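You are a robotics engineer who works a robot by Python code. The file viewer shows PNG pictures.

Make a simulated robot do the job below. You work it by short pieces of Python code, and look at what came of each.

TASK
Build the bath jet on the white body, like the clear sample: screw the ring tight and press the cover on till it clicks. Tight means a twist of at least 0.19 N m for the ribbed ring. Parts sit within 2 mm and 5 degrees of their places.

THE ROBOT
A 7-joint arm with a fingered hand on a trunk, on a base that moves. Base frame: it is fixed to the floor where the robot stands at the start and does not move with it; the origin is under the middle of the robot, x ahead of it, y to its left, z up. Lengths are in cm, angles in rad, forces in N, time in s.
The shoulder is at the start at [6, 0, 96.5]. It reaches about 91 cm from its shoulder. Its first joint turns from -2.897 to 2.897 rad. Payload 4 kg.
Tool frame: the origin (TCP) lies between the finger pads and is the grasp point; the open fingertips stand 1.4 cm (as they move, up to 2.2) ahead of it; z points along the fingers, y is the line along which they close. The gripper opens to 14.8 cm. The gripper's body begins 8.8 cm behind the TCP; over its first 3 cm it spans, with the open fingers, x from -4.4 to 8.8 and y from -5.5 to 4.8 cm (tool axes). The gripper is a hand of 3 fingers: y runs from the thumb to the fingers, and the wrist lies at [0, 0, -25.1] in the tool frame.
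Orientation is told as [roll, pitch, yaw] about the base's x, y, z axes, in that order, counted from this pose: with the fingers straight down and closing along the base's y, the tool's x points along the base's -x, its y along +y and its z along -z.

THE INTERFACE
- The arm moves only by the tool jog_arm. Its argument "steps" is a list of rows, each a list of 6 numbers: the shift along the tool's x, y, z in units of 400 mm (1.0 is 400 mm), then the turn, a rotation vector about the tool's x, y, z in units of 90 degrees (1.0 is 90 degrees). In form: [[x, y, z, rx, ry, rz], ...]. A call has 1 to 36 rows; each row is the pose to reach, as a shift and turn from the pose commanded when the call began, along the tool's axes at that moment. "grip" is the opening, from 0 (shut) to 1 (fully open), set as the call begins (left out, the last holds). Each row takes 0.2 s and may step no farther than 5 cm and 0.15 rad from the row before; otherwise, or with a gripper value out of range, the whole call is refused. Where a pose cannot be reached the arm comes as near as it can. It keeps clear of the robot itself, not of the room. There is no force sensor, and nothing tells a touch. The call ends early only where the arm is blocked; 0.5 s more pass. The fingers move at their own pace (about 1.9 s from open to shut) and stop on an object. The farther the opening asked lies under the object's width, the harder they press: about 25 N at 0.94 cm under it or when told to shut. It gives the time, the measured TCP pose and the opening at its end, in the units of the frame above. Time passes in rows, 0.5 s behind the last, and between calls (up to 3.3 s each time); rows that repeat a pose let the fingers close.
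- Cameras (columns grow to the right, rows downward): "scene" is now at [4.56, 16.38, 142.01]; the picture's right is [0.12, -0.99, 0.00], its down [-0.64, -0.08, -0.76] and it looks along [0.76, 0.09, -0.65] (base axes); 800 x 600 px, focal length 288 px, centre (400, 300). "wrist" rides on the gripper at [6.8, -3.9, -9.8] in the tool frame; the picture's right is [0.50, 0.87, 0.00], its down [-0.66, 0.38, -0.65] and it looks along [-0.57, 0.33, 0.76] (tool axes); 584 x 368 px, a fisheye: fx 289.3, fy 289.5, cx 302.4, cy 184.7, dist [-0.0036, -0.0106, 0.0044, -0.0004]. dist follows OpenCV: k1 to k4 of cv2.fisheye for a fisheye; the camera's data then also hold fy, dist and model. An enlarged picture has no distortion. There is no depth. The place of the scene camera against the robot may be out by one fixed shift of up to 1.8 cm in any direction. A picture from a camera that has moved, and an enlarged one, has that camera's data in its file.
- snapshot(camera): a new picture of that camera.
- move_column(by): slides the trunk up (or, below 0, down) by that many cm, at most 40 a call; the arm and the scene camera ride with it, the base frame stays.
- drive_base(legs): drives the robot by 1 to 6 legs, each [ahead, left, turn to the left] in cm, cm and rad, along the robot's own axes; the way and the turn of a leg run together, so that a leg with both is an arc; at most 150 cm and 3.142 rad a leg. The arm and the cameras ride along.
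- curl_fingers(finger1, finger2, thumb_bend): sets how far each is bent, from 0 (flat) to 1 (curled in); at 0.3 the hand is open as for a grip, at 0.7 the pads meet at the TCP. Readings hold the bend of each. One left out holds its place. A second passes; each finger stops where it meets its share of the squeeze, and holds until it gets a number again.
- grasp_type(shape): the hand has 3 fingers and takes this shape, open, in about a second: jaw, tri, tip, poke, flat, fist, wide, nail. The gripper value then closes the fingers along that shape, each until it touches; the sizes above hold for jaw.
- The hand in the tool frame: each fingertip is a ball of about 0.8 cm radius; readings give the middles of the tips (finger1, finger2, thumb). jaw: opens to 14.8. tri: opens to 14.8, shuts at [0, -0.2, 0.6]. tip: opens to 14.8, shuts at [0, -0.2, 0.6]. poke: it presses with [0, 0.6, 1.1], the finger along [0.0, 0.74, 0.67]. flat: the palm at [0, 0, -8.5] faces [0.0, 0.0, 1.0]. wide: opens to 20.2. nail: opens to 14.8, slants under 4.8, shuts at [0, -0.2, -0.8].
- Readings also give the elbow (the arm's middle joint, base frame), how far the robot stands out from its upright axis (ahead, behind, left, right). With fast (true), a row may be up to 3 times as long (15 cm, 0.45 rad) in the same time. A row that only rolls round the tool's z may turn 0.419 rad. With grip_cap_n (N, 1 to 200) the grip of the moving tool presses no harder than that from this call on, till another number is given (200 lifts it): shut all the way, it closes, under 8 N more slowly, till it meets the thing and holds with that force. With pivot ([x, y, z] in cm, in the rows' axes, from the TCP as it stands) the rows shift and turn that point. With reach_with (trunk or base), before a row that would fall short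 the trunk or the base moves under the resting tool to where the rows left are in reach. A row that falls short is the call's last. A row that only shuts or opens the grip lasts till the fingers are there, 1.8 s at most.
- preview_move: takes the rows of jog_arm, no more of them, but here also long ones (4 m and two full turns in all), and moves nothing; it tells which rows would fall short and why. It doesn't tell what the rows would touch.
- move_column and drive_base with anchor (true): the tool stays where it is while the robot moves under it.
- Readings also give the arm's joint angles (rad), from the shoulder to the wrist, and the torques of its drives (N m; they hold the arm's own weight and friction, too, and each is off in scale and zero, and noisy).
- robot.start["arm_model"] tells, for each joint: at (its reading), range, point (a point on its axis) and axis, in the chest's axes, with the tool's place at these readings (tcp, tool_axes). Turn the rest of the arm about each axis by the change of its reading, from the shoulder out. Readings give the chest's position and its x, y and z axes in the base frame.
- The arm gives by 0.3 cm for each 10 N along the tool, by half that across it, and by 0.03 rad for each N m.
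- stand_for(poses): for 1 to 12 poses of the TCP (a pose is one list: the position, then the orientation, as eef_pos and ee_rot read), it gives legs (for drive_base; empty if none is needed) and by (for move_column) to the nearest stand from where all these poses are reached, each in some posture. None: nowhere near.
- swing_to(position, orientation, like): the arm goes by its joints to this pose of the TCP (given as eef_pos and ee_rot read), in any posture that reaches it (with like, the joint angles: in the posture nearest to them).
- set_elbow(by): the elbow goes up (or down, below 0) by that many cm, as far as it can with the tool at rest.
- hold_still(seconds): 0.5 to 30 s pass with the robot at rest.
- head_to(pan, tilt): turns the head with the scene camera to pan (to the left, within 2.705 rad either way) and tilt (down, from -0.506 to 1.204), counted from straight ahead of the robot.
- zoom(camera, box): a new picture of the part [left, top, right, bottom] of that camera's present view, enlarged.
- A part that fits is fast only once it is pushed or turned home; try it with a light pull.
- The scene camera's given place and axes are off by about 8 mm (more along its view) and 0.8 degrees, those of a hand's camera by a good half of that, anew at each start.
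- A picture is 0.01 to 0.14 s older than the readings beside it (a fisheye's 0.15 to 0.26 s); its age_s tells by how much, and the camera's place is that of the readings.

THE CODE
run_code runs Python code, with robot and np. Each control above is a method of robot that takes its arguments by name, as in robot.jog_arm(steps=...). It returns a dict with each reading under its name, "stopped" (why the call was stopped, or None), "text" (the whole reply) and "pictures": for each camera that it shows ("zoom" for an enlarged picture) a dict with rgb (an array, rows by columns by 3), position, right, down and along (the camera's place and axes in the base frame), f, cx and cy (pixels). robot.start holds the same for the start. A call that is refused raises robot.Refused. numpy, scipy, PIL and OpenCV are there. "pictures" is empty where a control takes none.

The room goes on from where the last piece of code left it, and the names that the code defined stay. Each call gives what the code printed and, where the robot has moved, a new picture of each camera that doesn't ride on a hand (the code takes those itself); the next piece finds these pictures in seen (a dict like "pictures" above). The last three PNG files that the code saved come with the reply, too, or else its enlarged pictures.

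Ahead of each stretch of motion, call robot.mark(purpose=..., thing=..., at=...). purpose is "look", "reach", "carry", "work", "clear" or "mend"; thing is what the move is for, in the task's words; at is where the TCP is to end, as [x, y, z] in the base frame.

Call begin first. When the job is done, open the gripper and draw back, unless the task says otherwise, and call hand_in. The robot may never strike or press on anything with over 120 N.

Request:
begin()

```text
The code runs in /workdir/runs/start0.
time: 0.0
eef_pos: [34.99, -18.79, 108.07]
ee_rot: [0.001, 0.0, 0.0]
gripper_width: 14.77
shape: jaw
bend: [0.3, 0.3, 0.3]
fingertips: [[7.11, 4.05, 0.66], [-7.08, 4.16, 0.58], [-0.06, -8.2, 0.67]]
joint angles: [0.002, -0.058, -0.545, 1.648, -0.03, 1.545, -2.115]
joint torques: [0.16, -6.04, 1.14, -6.15, 0.04, 0.08, -0.05]
elbow: [7.15, -2.0, 130.32]
trunk travel left (down, up): [-40.0, 19.0]
robot x, y, heading: [-0.14, -0.01, -0.001]
stands out: [43.1, 28.5, 33.5, 27.9]
chest position: [-0.09, -0.05, 96.52]
chest axes: [[1.0, 0.0, 0.0], [0.0, 1.0, 0.0], [0.0, 0.0, 1.0]]
head pan, tilt: [0.12, 0.707]
at 0 s; pictures: scene
```

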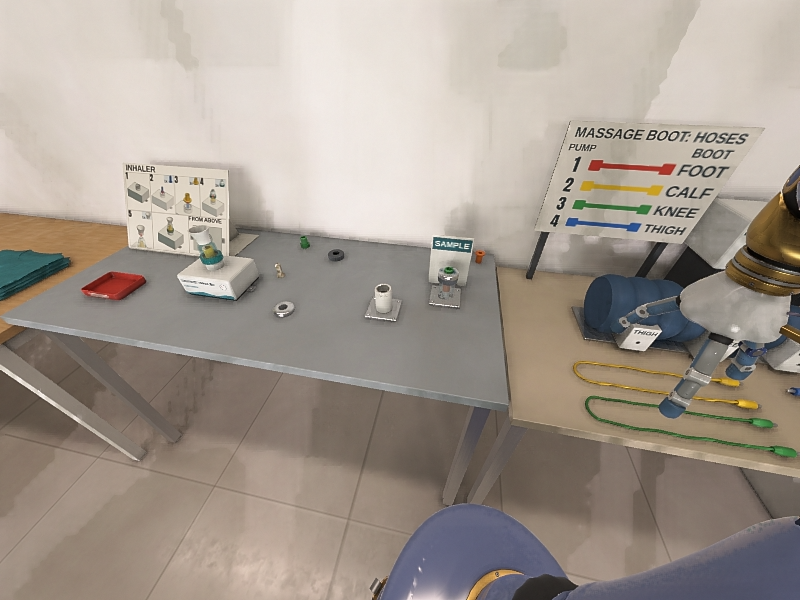

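```python
print(robot.start.keys())
print(robot.start['arm_model'])
print(robot.start['text'])
for k,v in robot.start['pictures'].items(): print(k,{a:b for a,b in v.items() if a!='rgb'})
from PIL import Image
import cv2
def save(p,n): Image.fromarray(p['rgb']).save(n)
Z={}
for n,b in dict(a=[260,220,500,340],s=[410,230,500,320],w=[350,270,420,330]).items():
    r=robot.zoom(camera='scene',box=b); Z[n]=r['pictures']['zoom']; save(Z[n],n+'.png'); print({a:b for a,b in Z[n].items() if a!='rgb'},Z[n]['rgb'].shape)
```

```text
dict_keys(['stopped', 'text', 'time', 'eef_pos', 'ee_rot', 'gripper_width', 'shape', 'bend', 'fingertips', 'joint angles', 'joint torques', 'elbow', 'trunk travel left (down, up)', 'robot x, y, heading', 'stands out', 'chest position', 'chest axes', 'head pan, tilt', 'pictures', 'arm_model'])
{'at': [0.00192, -0.0576, -0.54367, 1.64707, -0.02985, 1.54374, -2.11482], 'range': [[-2.86234, 2.86234], [-1.46608, 2.05949], [-2.56563, 2.56563], [0.03491, 2.56563], [-2.86234, 2.86234], [-2.00713, 2.00713], [-3.00197, 3.00197]], 'point': [[6.0, 0.0, -16.17], [6.0, 0.0, 0.02], [5.42, 0.0, 10.1], [7.18, -1.89, 33.8], [16.06, -7.39, 37.17], [34.87, -18.77, 36.58], [34.87, -18.77, 29.58]], 'axis': [[0.0, 0.0, -1.0], [0.0019, 1.0, 0.0], [-0.0575, 0.0001, 0.9983], [0.518, 0.8548, 0.0298], [0.8553, -0.5174, -0.027], [0.5176, 0.8556, -0.0001], [-0.0001, -0.0001, -1.0]], 'slides': [False, False, False, False, False, False, False], 'tcp': [34.87, -18.77, 11.51], 'tool_axes': [[-1.0, 0.0, 0.0001], [0.0, 1.0, -0.0001], [-0.0001, -0.0001, -1.0]]}
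time: 0.0
eef_pos: [34.99, -18.79, 108.07]
ee_rot: [0.001, 0.0, 0.0]
gripper_width: 14.77
shape: jaw
bend: [0.3, 0.3, 0.3]
fingertips: [[7.11, 4.05, 0.66], [-7.08, 4.16, 0.58], [-0.06, -8.2, 0.67]]
joint angles: [0.002, -0.058, -0.545, 1.648, -0.03, 1.545, -2.115]
joint torques: [0.16, -6.04, 1.14, -6.15, 0.04, 0.08, -0.05]
elbow: [7.15, -2.0, 130.32]
trunk travel left (down, up): [-40.0, 19.0]
robot x, y, heading: [-0.14, -0.01, -0.001]
stands out: [43.1, 28.5, 33.5, 27.9]
chest position: [-0.09, -0.05, 96.52]
chest axes: [[1.0, 0.0, 0.0], [0.0, 1.0, 0.0], [0.0, 0.0, 1.0]]
head pan, tilt: [0.12, 0.707]
scene {'position': array([  4.56,  16.38, 142.01]), 'right': array([ 0.1204, -0.9927,  0.    ]), 'down': array([-0.6442, -0.0782, -0.7609]), 'along': array([ 0.7554,  0.0916, -0.6489]), 'f': 287.9, 'cx': 400.0, 'cy': 300.0, 'age_s': 0.03}
wrist {'position': array([ 27.99, -22.68, 117.83]), 'right': array([-4.993e-01,  8.664e-01,  3.000e-04]), 'down': array([0.655 , 0.3774, 0.6546]), 'along': array([ 0.5671,  0.3271, -0.7559]), 'f': 289.3, 'cx': 302.4, 'cy': 184.7, 'fy': 289.5, 'dist': array([-0.0036, -0.0106,  0.0044, -0.0004]), 'model': 'fisheye', 'age_s': 0.244}
{'position': array([  4.56,  16.38, 142.01]), 'right': array([ 0.1204, -0.9927,  0.    ]), 'down': array([-0.6442, -0.0782, -0.7609]), 'along': array([ 0.7554,  0.0916, -0.6489]), 'f': 959.6, 'cx': 466.7, 'cy': 366.7, 'age_s': 0.03} (600, 800, 3)
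{'position': array([  4.56,  16.38, 142.01]), 'right': array([ 0.1204, -0.9927,  0.    ]), 'down': array([-0.6442, -0.0782, -0.7609]), 'along': array([ 0.7554,  0.0916, -0.6489]), 'f': 1919.3, 'cx': 33.3, 'cy': 466.7, 'age_s': 0.03} (600, 800, 3)
{'position': array([  4.56,  16.38, 142.01]), 'right': array([ 0.1204, -0.9927,  0.    ]), 'down': array([-0.6442, -0.0782, -0.7609]), 'along': array([ 0.7554,  0.0916, -0.6489]), 'f': 2878.9, 'cx': 550.0, 'cy': 300.0, 'age_s': 0.03} (600, 800, 3)
at 0 s; pictures: a.png, s.png, w.png
```

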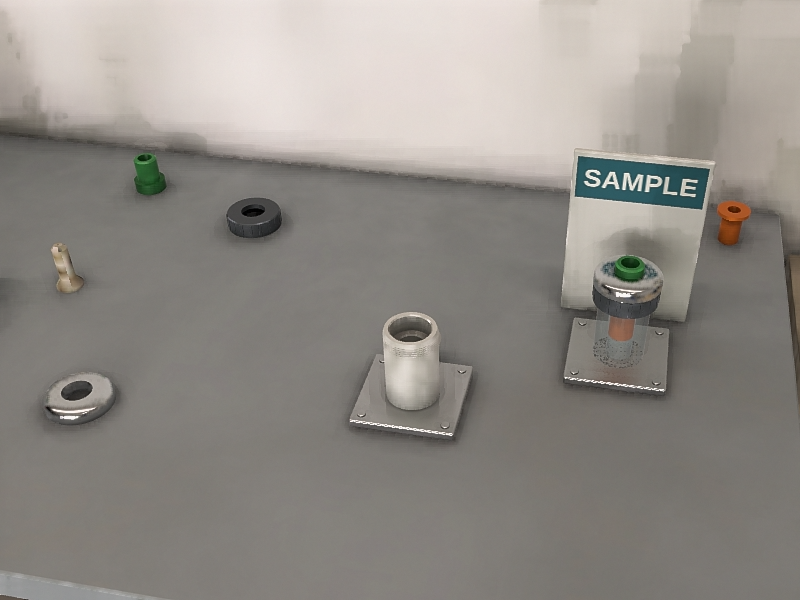

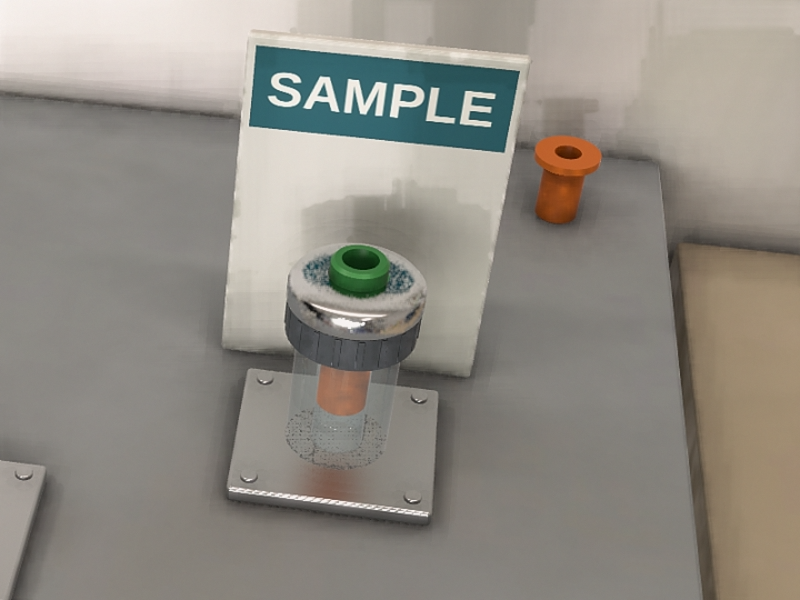

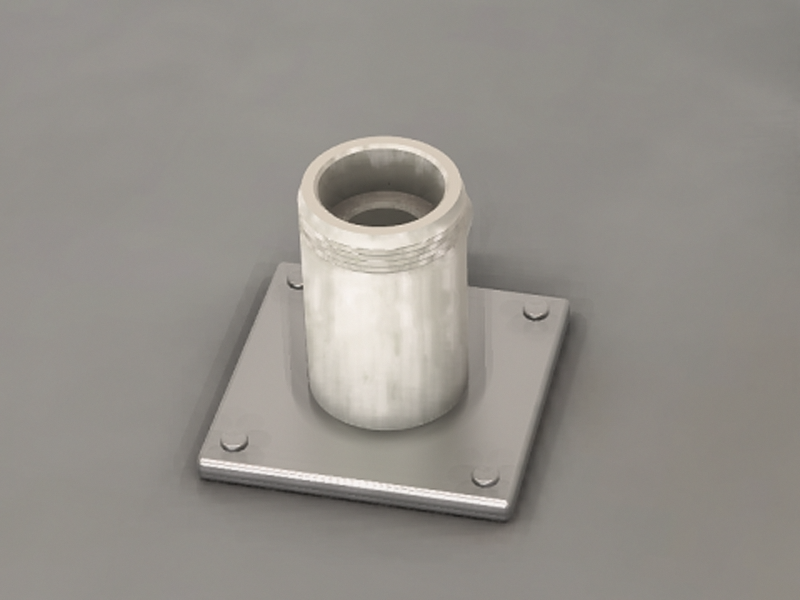

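```python
for n,b in dict(g=[290,225,350,270],s2=[420,255,476,315],c=[255,255,315,325]).items():
    r=robot.zoom(camera='scene',box=b); Z[n]=r['pictures']['zoom']; save(Z[n],n+'.png'); print({a:b for a,b in Z[n].items() if a in('f','cx','cy')},Z[n]['rgb'].shape)
```

```text
{'f': 3838.6, 'cx': 1466.7, 'cy': 1000.0} (600, 800, 3)
{'f': 2878.9, 'cx': -80.0, 'cy': 450.0} (600, 800, 3)
{'f': 2467.7, 'cx': 1385.7, 'cy': 385.7} (600, 800, 3)
at 0 s; pictures: g.png, s2.png, c.png
```

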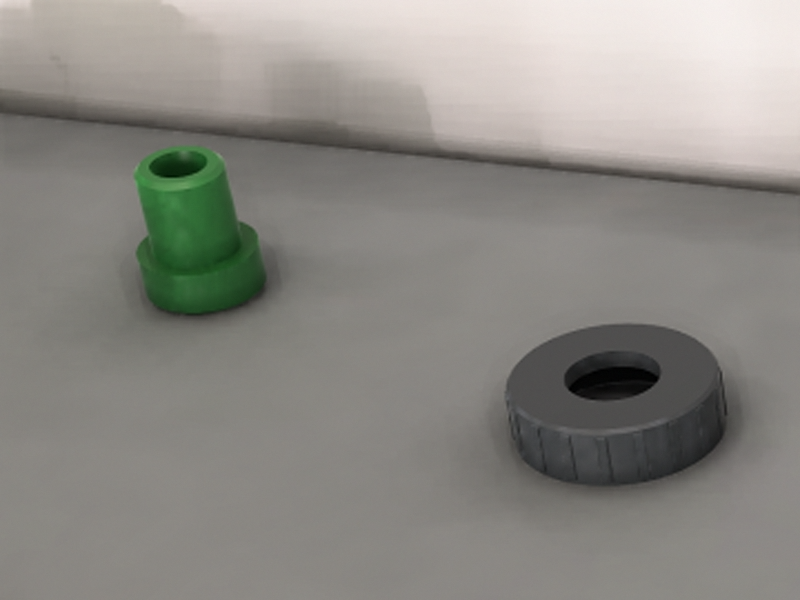

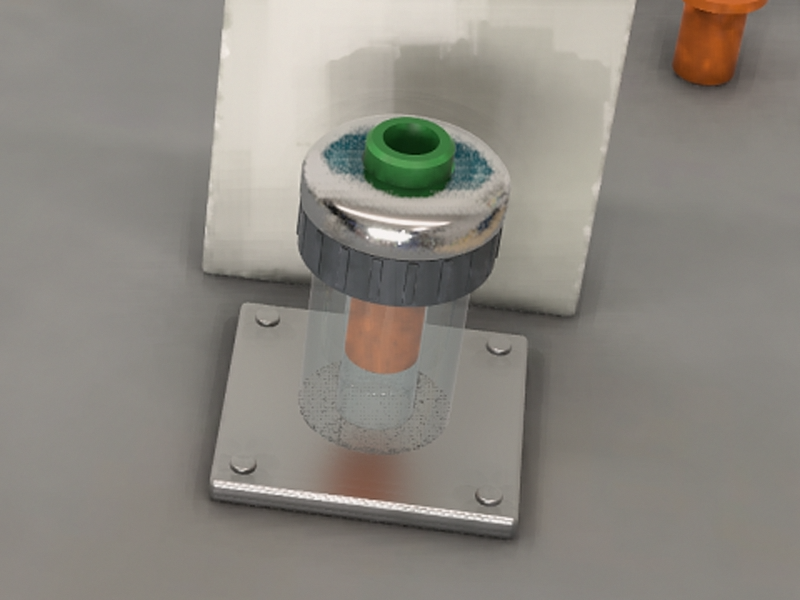

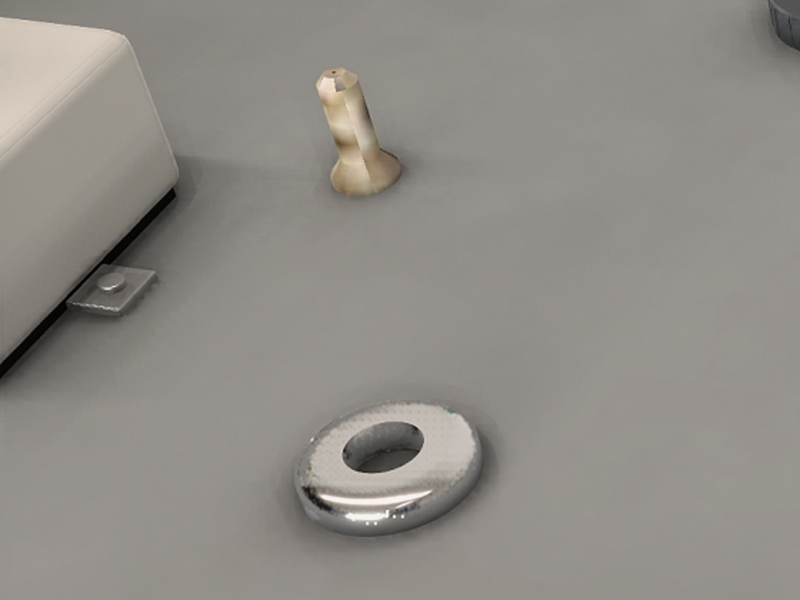

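```python
for n,b in dict(l=[70,150,290,315],o=[460,240,500,270]).items():
    r=robot.zoom(camera='scene',box=b); Z[n]=r['pictures']['zoom']; save(Z[n],n+'.png'); print({a:b for a,b in Z[n].items() if a in('f','cx','cy')},Z[n]['rgb'].shape)
save(robot.start['pictures']['wrist'],'wr.png')
```

```text
{'f': 1046.9, 'cx': 1200.0, 'cy': 545.5} (600, 800, 3)
{'f': 4606.3, 'cx': -880.0, 'cy': 1020.0} (600, 800, 3)
at 0 s; pictures: l.png, o.png, wr.png
```

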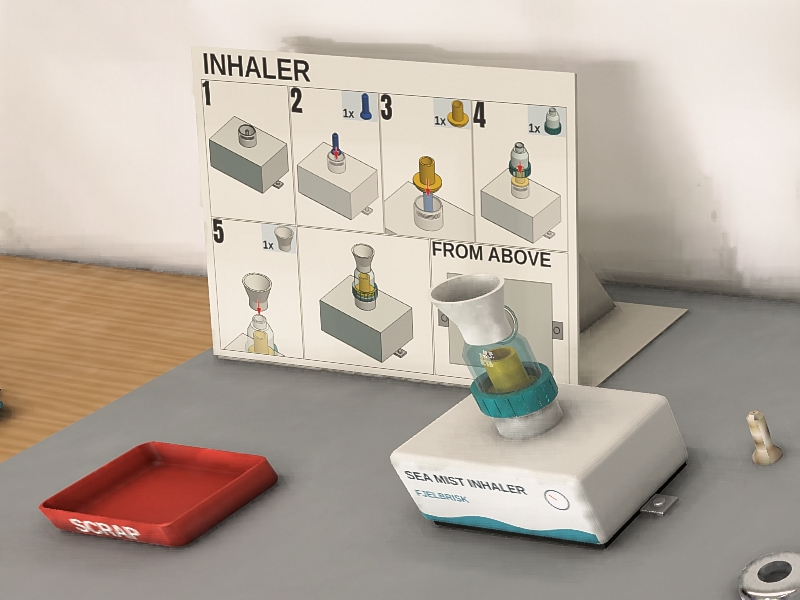

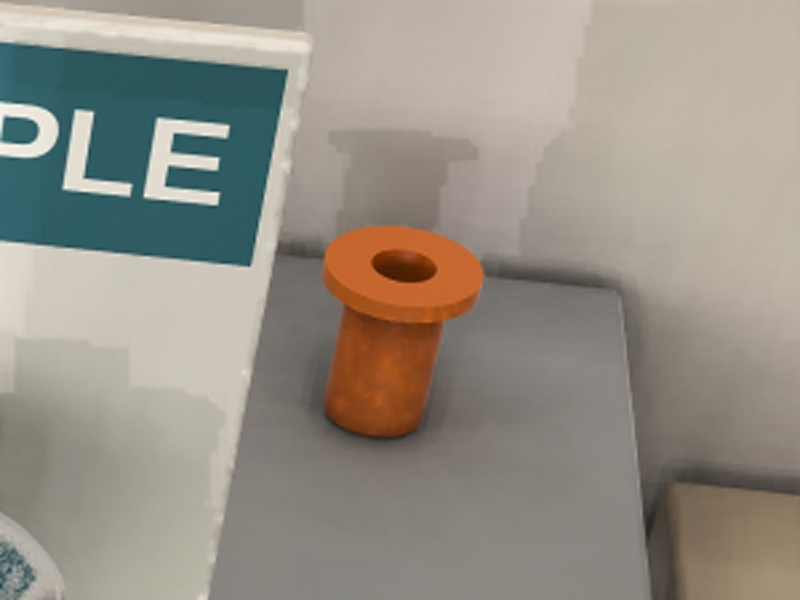

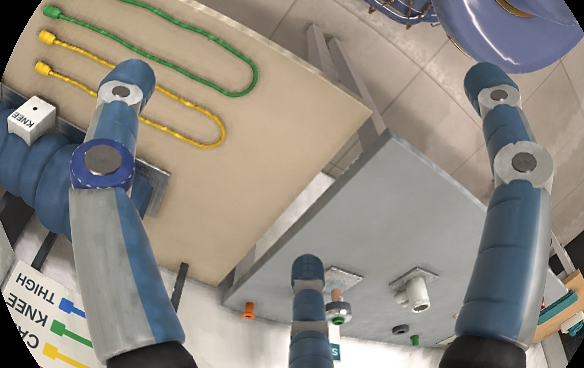

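```python
for n,b in dict(w1=[215,245,455,365],w2=[310,255,370,345],w3=[380,255,450,355]).items():
    r=robot.zoom(camera='wrist',box=b); Z[n]=r['pictures']['zoom']; save(Z[n],n+'.png'); print({a:b for a,b in Z[n].items() if a!='rgb'},Z[n]['rgb'].shape)
```

```text
{'position': array([ 27.99, -22.68, 117.83]), 'right': array([-4.993e-01,  8.664e-01,  3.000e-04]), 'down': array([0.655 , 0.3774, 0.6546]), 'along': array([ 0.5671,  0.3271, -0.7559]), 'f': 551.9, 'cx': 200.7, 'cy': 7.1, 'age_s': 0.244} (584, 584, 3)
{'position': array([ 27.99, -22.68, 117.83]), 'right': array([-4.993e-01,  8.664e-01,  3.000e-04]), 'down': array([0.655 , 0.3774, 0.6546]), 'along': array([ 0.5671,  0.3271, -0.7559]), 'f': 1514.0, 'cx': 68.9, 'cy': -375.8, 'age_s': 0.244} (584, 584, 3)
{'position': array([ 27.99, -22.68, 117.83]), 'right': array([-4.993e-01,  8.664e-01,  3.000e-04]), 'down': array([0.655 , 0.3774, 0.6546]), 'along': array([ 0.5671,  0.3271, -0.7559]), 'f': 1173.9, 'cx': -255.6, 'cy': -298.3, 'age_s': 0.244} (584, 584, 3)
at 0 s; pictures: w1.png, w2.png, w3.png
```

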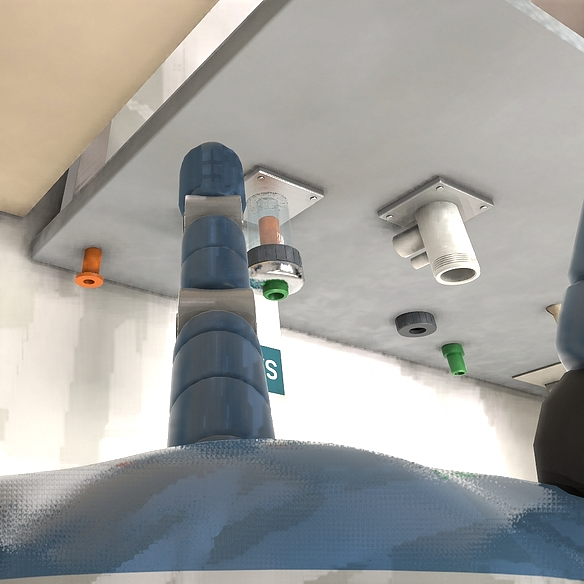

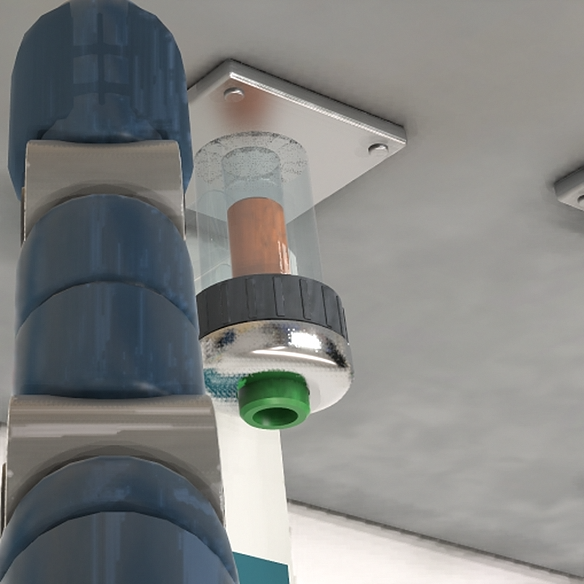

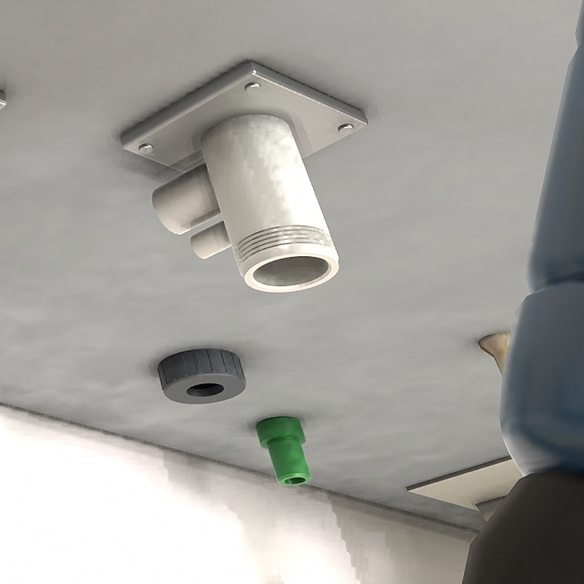

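```python
def ray(p,u,v):
    if p.get('model')=='fisheye':
        K=np.array([[p['f'],0,p['cx']],[0,p['fy'],p['cy']],[0,0,1.]])
        x,y=cv2.fisheye.undistortPoints(np.array([[[u,v]]],float),K,np.array(p['dist']))[0,0]
    else:
        x=(u-p['cx'])/p['f']; y=(v-p['cy'])/p['f']
    d=p['right']*x+p['down']*y+p['along']
    return np.array(p['position'],float),d/np.linalg.norm(d)
def tri(*rs):
    A=np.zeros((3,3));b=np.zeros(3)
    for o,d in rs:
        M=np.eye(3)-np.outer(d,d);A+=M;b+=M@o
    x=np.linalg.solve(A,b)
    return x.round(2),[round(float(np.linalg.norm(np.cross(x-o,d))),2) for o,d in rs]
def onz(p,u,v,z):
    o,d=ray(p,u,v);return o+d*(z-o[2])/d[2]
def proj(p,X):
    X=np.atleast_2d(X)-p['position'];x=X@p['right'];y=X@p['down'];z=X@p['along']
    if p.get('model')=='fisheye':
        r=np.hypot(x,y);th=np.arctan2(r,z);k=p['dist'];td=th*(1+k[0]*th**2+k[1]*th**4+k[2]*th**6+k[3]*th**8)
        return np.c_[p['f']*td*x/r+p['cx'],p['fy']*td*y/r+p['cy']]
    return np.c_[p['f']*x/z+p['cx'],p['f']*y/z+p['cy']]
print('body top',tri(ray(Z['w'],382,185),ray(Z['w3'],292,270)))
print('plate FL bolt',tri(ray(Z['w'],233,438),ray(Z['w3'],346,128)))
print('plate FR bolt',tri(ray(Z['w'],485,474),ray(Z['w3'],253,87)))
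print('plate BR bolt',tri(ray(Z['w'],535,309),ray(Z['w3'],146,149)))
print('ring top',tri(ray(Z['g'],612,376),ray(Z['w3'],205,390)))
print('green top',tri(ray(Z['g'],179,164),ray(Z['w3'],294,481)))
print('orange top',tri(ray(Z['o'],404,266),ray(Z['w1'],89,281)))
print('sample top',tri(ray(Z['s2'],410,137),ray(Z['w2'],274,415)))
print('sample FR bolt',tri(ray(Z['s2'],488,494),ray(Z['w2'],233,96)))
print('sample FL bolt',tri(ray(Z['s2'],243,461),ray(Z['w2'],378,151)))
```

```text
body top (array([64.55, 28.28, 93.62]), [0.36, 0.36])
plate FL bolt (array([61.41, 32.21, 86.76]), [0.34, 0.34])
plate FR bolt (array([60.86, 25.03, 86.8 ]), [0.29, 0.29])
plate BR bolt (array([67.92, 24.54, 86.85]), [0.26, 0.26])
ring top (array([89.92, 49.85, 87.75]), [0.39, 0.39])
green top (array([95.76, 63.67, 89.97]), [0.46, 0.46])
orange top (array([92.95, -0.61, 89.91]), [0.26, 0.26])
sample top (array([72.26, 10.91, 96.36]), [0.28, 0.28])
sample FR bolt (array([68.46,  7.62, 86.91]), [0.18, 0.18])
sample FL bolt (array([68.95, 14.71, 86.93]), [0.25, 0.25])
at 0 s; pictures: none, as the robot has not moved
```

```python
S=robot.start['pictures']['scene']
zt=86.1
for n,(u,v) in dict(FL=(3,317),FR=(508,403),BR=(494,257),Bmid=(260,231),front=(250,358),nextFL=(513,418)).items(): print(n,onz(S,u,v,zt).round(1))
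print('BR',onz(Z['o'],620,290,zt).round(1), tri(ray(Z['o'],620,290),ray(Z['w1'],33,258)))
a=onz(Z['s'],222,347,zt);b=onz(Z['s'],470,376,zt);print('sign foot',a.round(1),b.round(1))
for (u,v),f in (((250,32),a),((529,57),b)):
    o,d=ray(Z['s'],u,v); 
    for dx in (0,2,4):
        t=(f[0]+dx-o[0])/d[0];print('sign top',(o+t*d).round(1))
print('cover',onz(Z['c'],383,447,87.3).round(1))
print('beige',onz(Z['c'],366,172,zt).round(1))
print('inhaler corner',onz(Z['c'],176,195,zt).round(1),onz(Z['l'],605,547,zt).round(1))
def P(x,y,z,yaw=0): return [x,y,z,0,0,yaw]
for ps in ([P(93,-0.6,90),P(64.5,28.3,96)],[P(95.8,63.7,90),P(64.5,28.3,96)],[P(93,-0.6,90),P(95.8,63.7,90),P(64.5,28.3,96)],[P(95.8,63.7,90),P(64.5,28.3,96),P(90,50,88),P(62,57,88)]):
    r=robot.stand_for(poses=ps); print(r['text'])
```

```text
FL [ 49.  133.7  86.1]
FR [39.2 -2.4 86.1]
BR [97.6 -6.7 86.1]
Bmid [106.6  87.5  86.1]
front [43.8 57.7 86.1]
nextFL [35.9 -2.8 86.1]
BR [99.5 -6.8 86.1] (array([98.31, -6.5 , 86.44]), [0.3, 0.3])
sign foot [79.6 16.3 86.1] [78.7  4.5 86.1]
sign top [ 79.6  16.2 102.9]
sign top [ 81.6  16.1 101.9]
sign top [ 83.6  16.1 100.8]
sign top [ 78.7   4.5 103. ]
sign top [ 80.7   4.2 101.9]
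sign top [ 82.7   3.8 100.8]
cover [61.1 56.8 87.3]
beige [77.6 65.2 86.1]
inhaler corner [75.3 71.7 86.1] [63.6 72.8 86.1]
legs: [[45.0, 37.5, 0.0], [0.0, 0.0, 0.262]]
by: 0.0
legs: [[45.0, 52.5, 0.0]]
by: 0.0
legs: [[45.0, 37.5, 0.0], [0.0, 0.0, 0.262]]
by: 0.0
legs: [[45.0, 37.5, 0.0], [0.0, 0.0, 0.262]]
by: 0.0
at 0 s; pictures: scene
```

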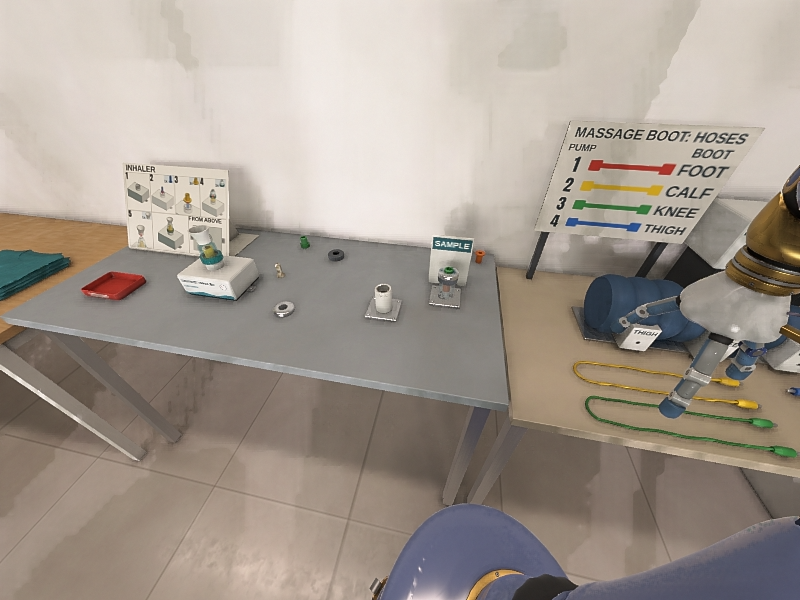

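```python
for n,b in dict(b1=[330,0,584,120]).items():
    r=robot.zoom(camera='wrist',box=b); Z[n]=r['pictures']['zoom']; save(Z[n],n+'.png')
r=robot.zoom(camera='scene',box=[340,380,640,600]); Z['b2']=r['pictures']['zoom']; save(Z['b2'],'b2.png')
for ps in ([P(93,-0.6,90)],[P(64.5,28.3,96)],[P(95.8,63.7,90)],[P(90,50,88)],[P(61,57,88)],[P(80,-0.6,90)],[P(70,-0.6,90)],[P(75,70,90)],[P(80,70,90)],[P(85,70,90)]):
    r=robot.stand_for(poses=ps); print(ps,r['text'].replace('\n',' '))
print('leg',onz(S,448,503,0).round(1),onz(S,470,500,0).round(1),onz(S,175,441,0).round(1),onz(S,137,460,0).round(1))
```

```text
[[93, -0.6, 90, 0, 0, 0]] legs: [[45.0, 37.5, 0.0], [0.0, 0.0, 0.262]] by: 0.0
[[64.5, 28.3, 96, 0, 0, 0]] legs: [[15.0, 15.0, 0.0]] by: 0.0
[[95.8, 63.7, 90, 0, 0, 0]] legs: [[45.0, 52.5, 0.0]] by: 0.0
[[90, 50, 88, 0, 0, 0]] legs: [[37.5, 37.5, 0.0]] by: 0.0
[[61, 57, 88, 0, 0, 0]] legs: [[15.0, 22.5, 0.0]] by: 10.0
[[80, -0.6, 90, 0, 0, 0]] legs: [[45.0, 37.5, 0.0], [0.0, 0.0, 0.262]] by: 0.0
[[70, -0.6, 90, 0, 0, 0]] legs: [[15.0, 7.5, 0.0]] by: 0.0
[[75, 70, 90, 0, 0, 0]] legs: [[37.5, 37.5, 0.0]] by: 0.0
[[80, 70, 90, 0, 0, 0]] legs: [[37.5, 37.5, 0.0]] by: 0.0
[[85, 70, 90, 0, 0, 0]] legs: [[37.5, 45.0, 0.0]] by: 0.0
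leg [43.   0.9  0. ] [45.2 -8.2  0. ] [ 52.6 131.6   0. ] [ 42.6 142.9   0. ]
at 0 s; pictures: scene, b1.png, b2.png
```

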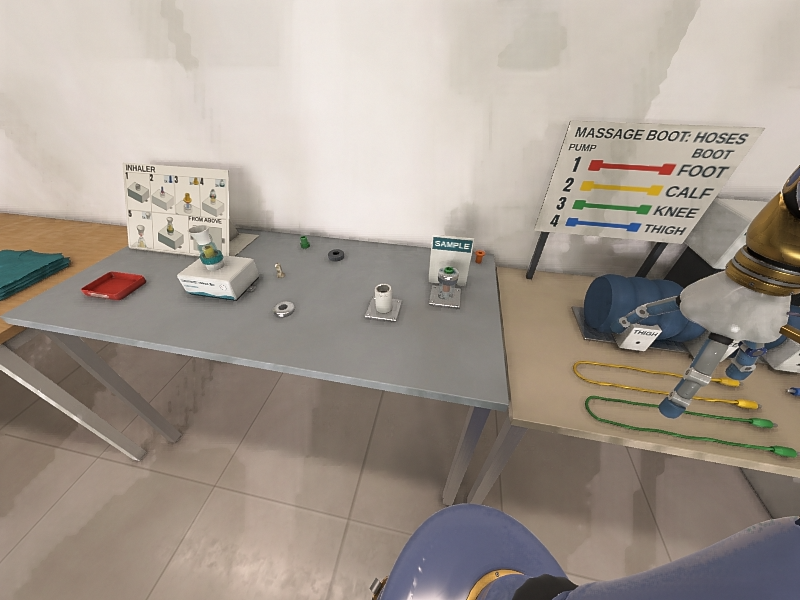

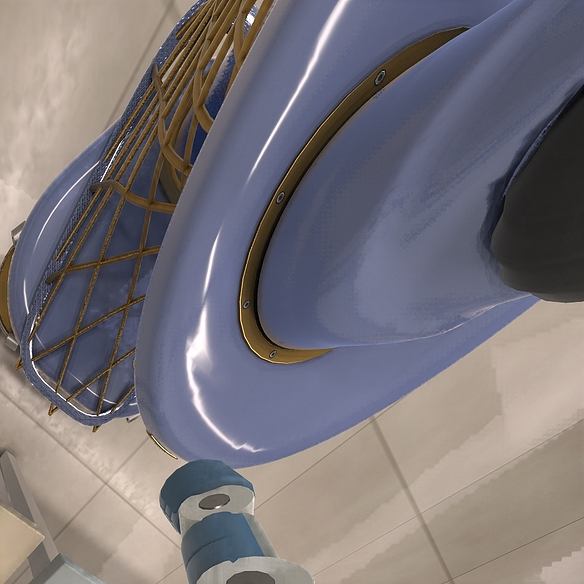

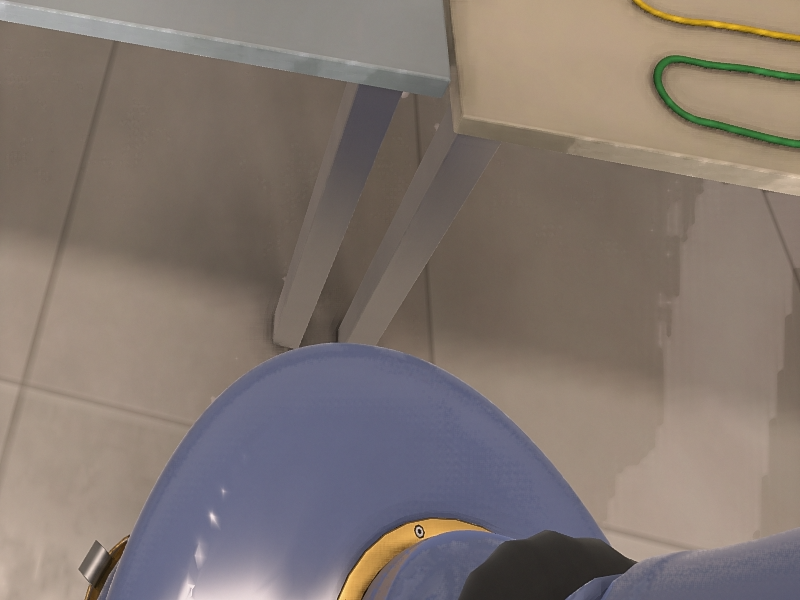

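```python
from scipy.optimize import least_squares
p2=[(110,585),(135,520),(170,465),(210,410),(260,365),(300,348),(340,343),(400,352),(450,375),(500,410),(550,462),(605,540)]
p1=[(255,20),(215,120),(180,200),(150,290),(135,370),(145,425),(180,460),(240,468),(300,450),(380,412),(460,360),(535,298)]
for h in (70,74,78,80):
    A=np.array([onz(Z['b2'],u,v,h)[:2] for u,v in p2]);B=np.array([onz(Z['b1'],u,v,h)[:2] for u,v in p1])
    print(h);print(A.round(1).tolist());print(B.round(1).tolist())
print('gold ring', [onz(Z['b1'],u,v,80.4).round(1).tolist() for u,v in [(380,77),(280,198),(246,304),(273,353)]], onz(Z['b2'],419,531,80.4))
for h in (10,20,30):
    print(h,[onz(Z['b1'],u,v,h).round(1).tolist()[:2] for u,v in [(100,140),(50,185),(20,240),(10,310),(22,380),(60,410),(100,425)]], onz(Z['b2'],95,563,h).round(1))
# higher zoom of base
for n,b in dict(b3=[340,0,450,50]).items():
    r=robot.zoom(camera='wrist',box=b); Z[n]=r['pictures']['zoom']; save(Z[n],n+'.png')
```

```text
70
[[9.0, 20.2], [12.3, 19.1], [15.5, 17.0], [19.0, 14.4], [22.2, 10.7], [23.7, 7.6], [24.5, 4.5], [24.4, -0.2], [23.4, -3.8], [21.6, -7.2], [19.0, -10.1], [15.2, -12.8]]
[[-1.1, -13.5], [2.9, -12.2], [7.1, -11.0], [12.5, -8.5], [18.0, -4.3], [21.4, 1.8], [21.7, 10.2], [17.8, 19.2], [12.0, 24.4], [4.1, 28.6], [-3.0, 30.3], [-8.9, 29.9]]
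74
[[8.8, 20.0], [11.9, 18.9], [14.9, 16.9], [18.2, 14.5], [21.3, 11.0], [22.7, 8.1], [23.4, 5.1], [23.3, 0.7], [22.3, -2.7], [20.7, -5.9], [18.2, -8.6], [14.6, -11.1]]
[[1.3, -14.3], [5.0, -13.0], [8.9, -12.0], [13.8, -9.7], [18.9, -5.9], [21.9, -0.3], [22.2, 7.4], [18.6, 15.7], [13.3, 20.5], [6.1, 24.4], [-0.4, 25.9], [-5.8, 25.5]]
78
[[8.5, 19.8], [11.5, 18.8], [14.3, 16.9], [17.4, 14.6], [20.3, 11.3], [21.6, 8.6], [22.2, 5.8], [22.2, 1.7], [21.3, -1.6], [19.7, -4.6], [17.4, -7.2], [14.0, -9.5]]
[[3.7, -15.1], [7.1, -13.9], [10.6, -13.0], [15.1, -10.9], [19.7, -7.4], [22.5, -2.3], [22.8, 4.7], [19.5, 12.2], [14.6, 16.6], [8.1, 20.1], [2.2, 21.4], [-2.7, 21.1]]
80
[[8.4, 19.7], [11.3, 18.7], [14.0, 16.9], [17.0, 14.6], [19.8, 11.5], [21.1, 8.8], [21.7, 6.1], [21.7, 2.1], [20.8, -1.0], [19.2, -3.9], [17.0, -6.4], [13.7, -8.7]]
[[5.0, -15.5], [8.2, -14.4], [11.5, -13.5], [15.8, -11.5], [20.1, -8.2], [22.8, -3.3], [23.0, 3.3], [19.9, 10.5], [15.3, 14.6], [9.1, 17.9], [3.5, 19.2], [-1.2, 18.9]]
gold ring [[2.0, -6.5, 80.4], [7.8, -7.0, 80.4], [12.2, -3.4, 80.4], [12.6, 2.3, 80.4]] [12.75188904  2.12525675 80.4       ]
10 [[-15.4, -17.3], [-6.1, -22.7], [3.2, -23.9], [13.7, -19.4], [23.7, -8.2], [23.6, 6.3], [20.3, 20.0]] [14.4 25.6 10. ]
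20 [[-11.4, -17.8], [-2.9, -22.7], [5.5, -23.8], [15.1, -19.7], [24.1, -9.6], [24.0, 3.6], [21.0, 16.1]] [13.7 24.9 20. ]
30 [[-7.3, -18.3], [0.2, -22.7], [7.8, -23.7], [16.4, -20.0], [24.5, -10.9], [24.4, 0.9], [21.7, 12.1]] [12.9 24.2 30. ]
at 0 s; pictures: b3.png
```

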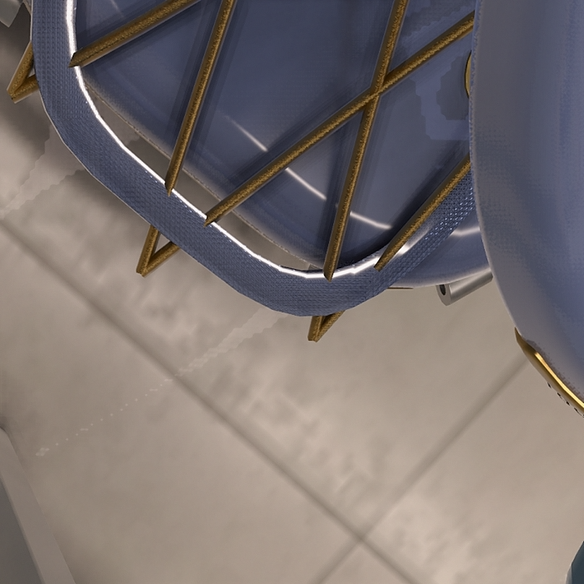

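```python
import time
t0=time.time()
for z in (90,110,135):
  for x in (65,70,75,80,85,90,95):
    r=robot.stand_for(poses=[P(x,60,z)]); print(x,z,r['text'].replace('\n',' '))
print(time.time()-t0)
o,d=ray(Z['b2'],447,97); e=onz(Z['b2'],448,78,86.1); print(e, o+d*(e[0]-o[0])/d[0])
```

```text
65 90 legs: [[22.5, 30.0, 0.0]] by: 0.0
70 90 legs: [[30.0, 30.0, 0.0]] by: 0.0
75 90 legs: [[30.0, 30.0, 0.0]] by: 0.0
80 90 legs: [[30.0, 37.5, 0.0]] by: 0.0
85 90 legs: [[37.5, 37.5, 0.0]] by: 0.0
90 90 legs: [[37.5, 45.0, 0.0]] by: 0.0
95 90 legs: [[45.0, 37.5, 0.0], [0.0, 0.0, 0.262]] by: 0.0
65 110 legs: [[30.0, 37.5, 0.0]] by: 0.0
70 110 legs: [[37.5, 37.5, 0.0]] by: 0.0
75 110 legs: [[37.5, 45.0, 0.0]] by: 0.0
80 110 legs: [[45.0, 37.5, 0.0], [0.0, 0.0, 0.262]] by: 0.0
85 110 legs: [[45.0, 52.5, 0.0]] by: 0.0
90 110 legs: [[45.0, 52.5, 0.0]] by: 0.0
95 110 legs: [[45.0, 52.5, 0.0]] by: 0.0
65 135 legs: None by: None
70 135 legs: None by: None
75 135 legs: None by: None
80 135 legs: None by: None
85 135 legs: None by: None
90 135 legs: None by: None
95 135 legs: None by: None
3.2131640911102295
[38.8696807  -2.31593372 86.1       ] [38.8696807  -2.90202557 83.29465217]
at 0 s; pictures: scene
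```

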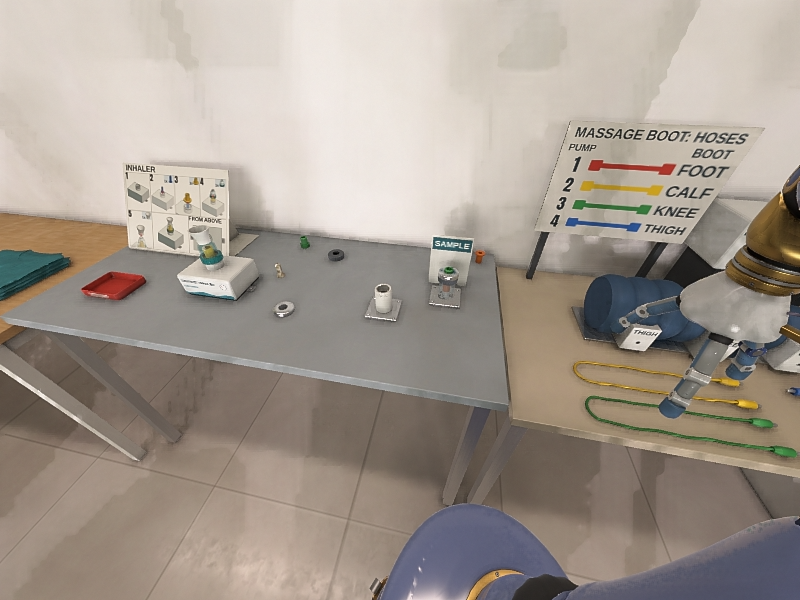

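```python
import pickle
from scipy.spatial.transform import Rotation as Rot
ST={'s0':robot.start}
ZS={'s0':dict(Z)}
def show(r): print(r['text'])
robot.mark(purpose='reach',thing='orange nozzle',at=[93,-0.6,89.5])
r=robot.move_column(by=18.5); show(r); ST['s1']=r
r=robot.snapshot(camera='wrist'); save(r['pictures']['wrist'],'wr.png'); 
r=robot.zoom(camera='wrist',box=[340,0,490,100]); Z['b4']=r['pictures']['zoom']; save(Z['b4'],'b4.png')
```

```text
time: 2.8
eef_pos: [34.92, -18.75, 126.38]
ee_rot: [0.001, 0.0, 0.0]
gripper_width: 14.77
shape: jaw
bend: [0.3, 0.3, 0.3]
fingertips: [[7.11, 4.05, 0.66], [-7.08, 4.16, 0.58], [-0.06, -8.2, 0.67]]
joint angles: [0.009, -0.058, -0.536, 1.648, -0.03, 1.545, -2.115]
joint torques: [0.14, -6.41, 1.22, -6.36, 0.01, 0.16, 0.0]
elbow: [7.24, -2.1, 148.85]
trunk travel left (down, up): [-58.5, 0.5]
robot x, y, heading: [-0.14, -0.01, -0.001]
stands out: [43.1, 28.5, 33.5, 27.8]
chest position: [0.02, 0.07, 114.87]
chest axes: [[1.0, 0.0, 0.0], [0.0, 1.0, -0.0001], [0.0, 0.0001, 1.0]]
head pan, tilt: [0.12, 0.707]
at 3 s; pictures: scene, wr.png, b4.png
```

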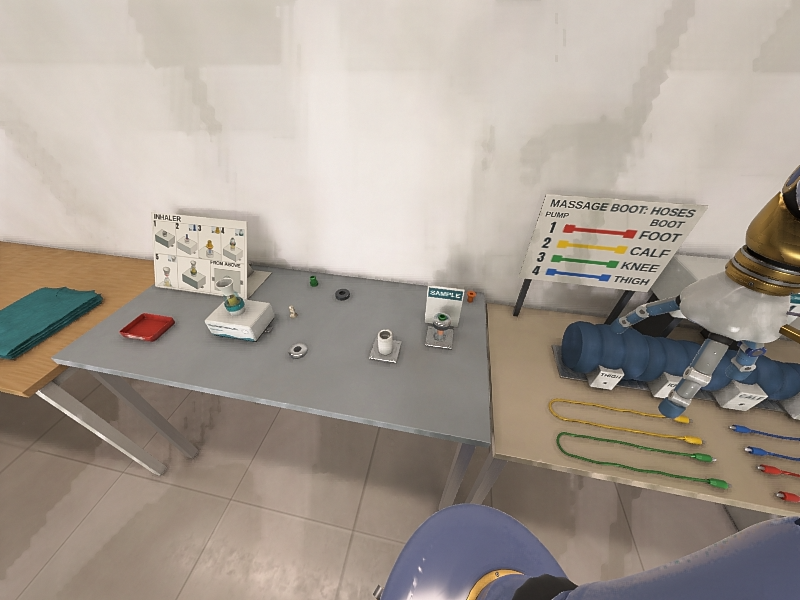

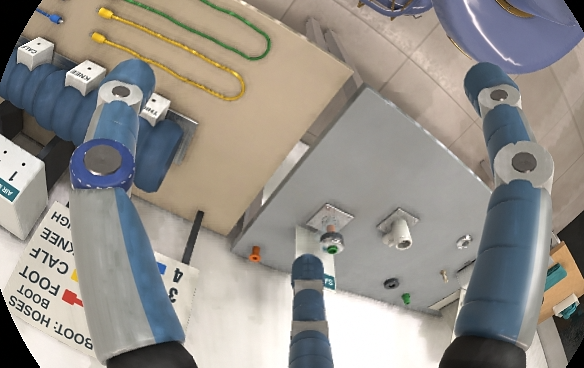

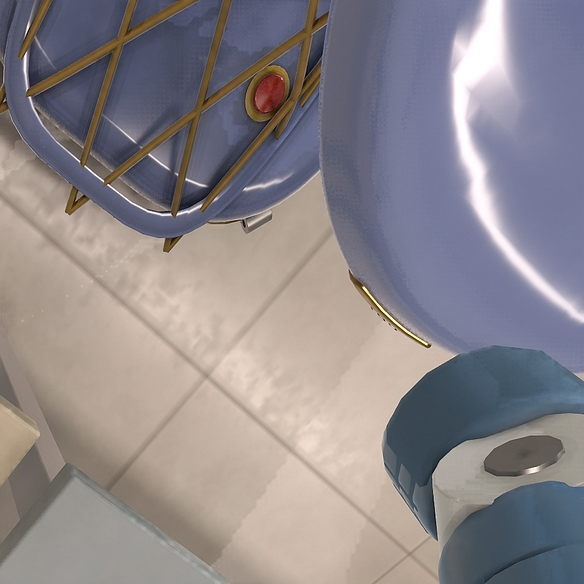

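```python
R0=np.diag([-1.,1,-1])
def RM(rpy): return Rot.from_euler('xyz',rpy).as_matrix()@R0
def RPY(R): return Rot.from_matrix(R@R0.T).as_euler('xyz')
def ori(yaw,lean=0.,az=0.):
    # lean: fingers tip toward azimuth az
    ax=np.array([np.sin(az),-np.cos(az),0.])
    return Rot.from_rotvec(ax*lean).as_matrix()@RM([0,0,yaw])
AM=robot.start['arm_model']
def fk(q):
    p=np.array(AM['tcp'],float);R=np.array(AM['tool_axes'],float).T
    for i in range(6,-1,-1):
        a=np.array(AM['axis'][i]);a=a/np.linalg.norm(a);c=np.array(AM['point'][i])
        Q=Rot.from_rotvec(a*(q[i]-AM['at'][i])).as_matrix();p=c+Q@(p-c);R=Q@R
    return p,R
CMD={'p':np.array(r['eef_pos'] if 'eef_pos' in r else ST['s1']['eef_pos'],float),'R':RM([0,0,0])}
LAST={'r':ST['s1']}
LOG=[]
def rows_for(poses):
    out=[]
    for p,R in poses:
        out.append(np.r_[CMD['R'].T@(np.array(p)-CMD['p'])/40.,Rot.from_matrix(CMD['R'].T@R).as_rotvec()/(np.pi/2)].tolist())
    return out
from scipy.interpolate import PchipInterpolator
def path(wps,v=3.5,w=0.12,ease=True,nmin=2):
    # wps: list of (p,R); smooth path from the commanded pose
    ps=[CMD['p']]+[np.array(p,float) for p,_ in wps];Rs=[CMD['R']]+[R for _,R in wps]
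    rv=[Rot.from_matrix(R@Rs[0].T).as_rotvec() for R in Rs]
    s=[0]
    for i in range(1,len(ps)):
        s.append(s[-1]+max(np.linalg.norm(ps[i]-ps[i-1])/v,Rot.from_matrix(Rs[i]@Rs[i-1].T).magnitude()/w,1e-3))
    f=PchipInterpolator(s,np.c_[ps,rv])
    n=max(nmin,int(np.ceil(s[-1]+(2 if ease else 0))))
    while True:
        vel=np.ones(n)
        if ease and n>=5: vel[0]=vel[-1]=0.35;vel[1]=vel[-2]=0.75
        u=np.cumsum(vel)/vel.sum()*s[-1]
        out=[(x[:3],Rot.from_rotvec(x[3:]).as_matrix()@Rs[0]) for x in f(u)]
        al=[(ps[0],Rs[0])]+out
        if all(np.linalg.norm(al[i+1][0]-al[i][0])<4.9 and Rot.from_matrix(al[i+1][1]@al[i][1].T).magnitude()<0.148 for i in range(n)): return out
        n+=1
def brief(r):
    print('t',r['time'],'stop',r['stopped'],'pos',r['eef_pos'],'rot',r['ee_rot'],'w',r['gripper_width'],'\n q',r['joint angles'],'tau',r['joint torques'],'\n tips',r['fingertips'],'chest',r['chest position'])
def run(poses,quiet=False,**kw):
    r=robot.jog_arm(steps=rows_for(poses),**kw)
    CMD['p'],CMD['R']=np.array(poses[-1][0],float),poses[-1][1]
    LAST['r']=r;LOG.append((CMD['p'].copy(),CMD['R'].copy(),{k:v for k,v in r.items() if k!='pictures'}))
    if r['stopped']: print(r['text'])
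    if not quiet:
        brief(r);print(' cmd',CMD['p'].round(2),RPY(CMD['R']).round(3),'err',(np.array(r['eef_pos'])-CMD['p']).round(2))
    return r
def prev(poses): print(robot.preview_move(steps=rows_for(poses))['text'])
def zm(cam,X,size,name,out=True):
    # enlarged picture round the point X, size in cm
    p=robot.snapshot(camera=cam)['pictures'][cam]
    c=proj(p,X)[0];d=np.linalg.norm(np.array(X)-p['position']);h=size/2/d*p['f']
    if cam=='scene': h*=d/((np.array(X)-p['position'])@p['along'])
    H,W=p['rgb'].shape[:2];hx=h*(4/3 if cam=='scene' else 1)
    b=[int(max(0,c[0]-hx)),int(max(0,c[1]-h)),int(min(W,c[0]+hx+1)),int(min(H,c[1]+h+1))]
    z=robot.zoom(camera=cam,box=b)['pictures']['zoom'];z['cam']=cam;z['read']={k:v for k,v in LAST['r'].items() if k!='pictures'};Z[name]=z
    if out: save(z,name+'.png')
    return z
OBJ=dict(body=[64.5,28.3,91],ring=[89.9,49.9,87],green=[95.8,63.7,88],orange=[93,-0.6,88],cover=[61.1,56.8,87],sample=[72.3,10.9,92])
for k,X in OBJ.items():
    for cam in ('scene','wrist'): zm(cam,X,14,f's1_{cam[0]}_{k}',out=False)
def sheet(names,fn,cols=3,h=400):
    ims=[cv2.resize(Z[n]['rgb'] if isinstance(n,str) else n,(int(h*(Z[n]['rgb'] if isinstance(n,str) else n).shape[1]/(Z[n]['rgb'] if isinstance(n,str) else n).shape[0]),h),interpolation=cv2.INTER_AREA) for n in names]
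    w=max(i.shape[1] for i in ims);rows=-(-len(ims)//cols);o=np.zeros((rows*h,cols*w,3),np.uint8)
    for i,m in enumerate(ims): o[i//cols*h:i//cols*h+h,i%cols*w:i%cols*w+m.shape[1]]=m
    Image.fromarray(o).save(fn)
sheet([f's1_s_{k}' for k in OBJ],'sh1.png');sheet([f's1_w_{k}' for k in OBJ],'sh2.png')
print(CMD, fk(ST['s1']['joint angles']))
```

```text
{'p': array([ 34.92, -18.75, 126.38]), 'R': array([[-1.,  0.,  0.],
       [ 0.,  1.,  0.],
       [ 0.,  0., -1.]])} (array([ 34.83000667, -18.72361699,  11.49970821]), array([[-9.99998327e-01, -7.88321353e-04, -1.65345288e-03],
       [-7.89092592e-04,  9.99999588e-01,  4.59791403e-04],
       [ 1.65308972e-03,  4.61095340e-04, -9.99998537e-01]]))
at 3 s; pictures: sh1.png, sh2.png
```

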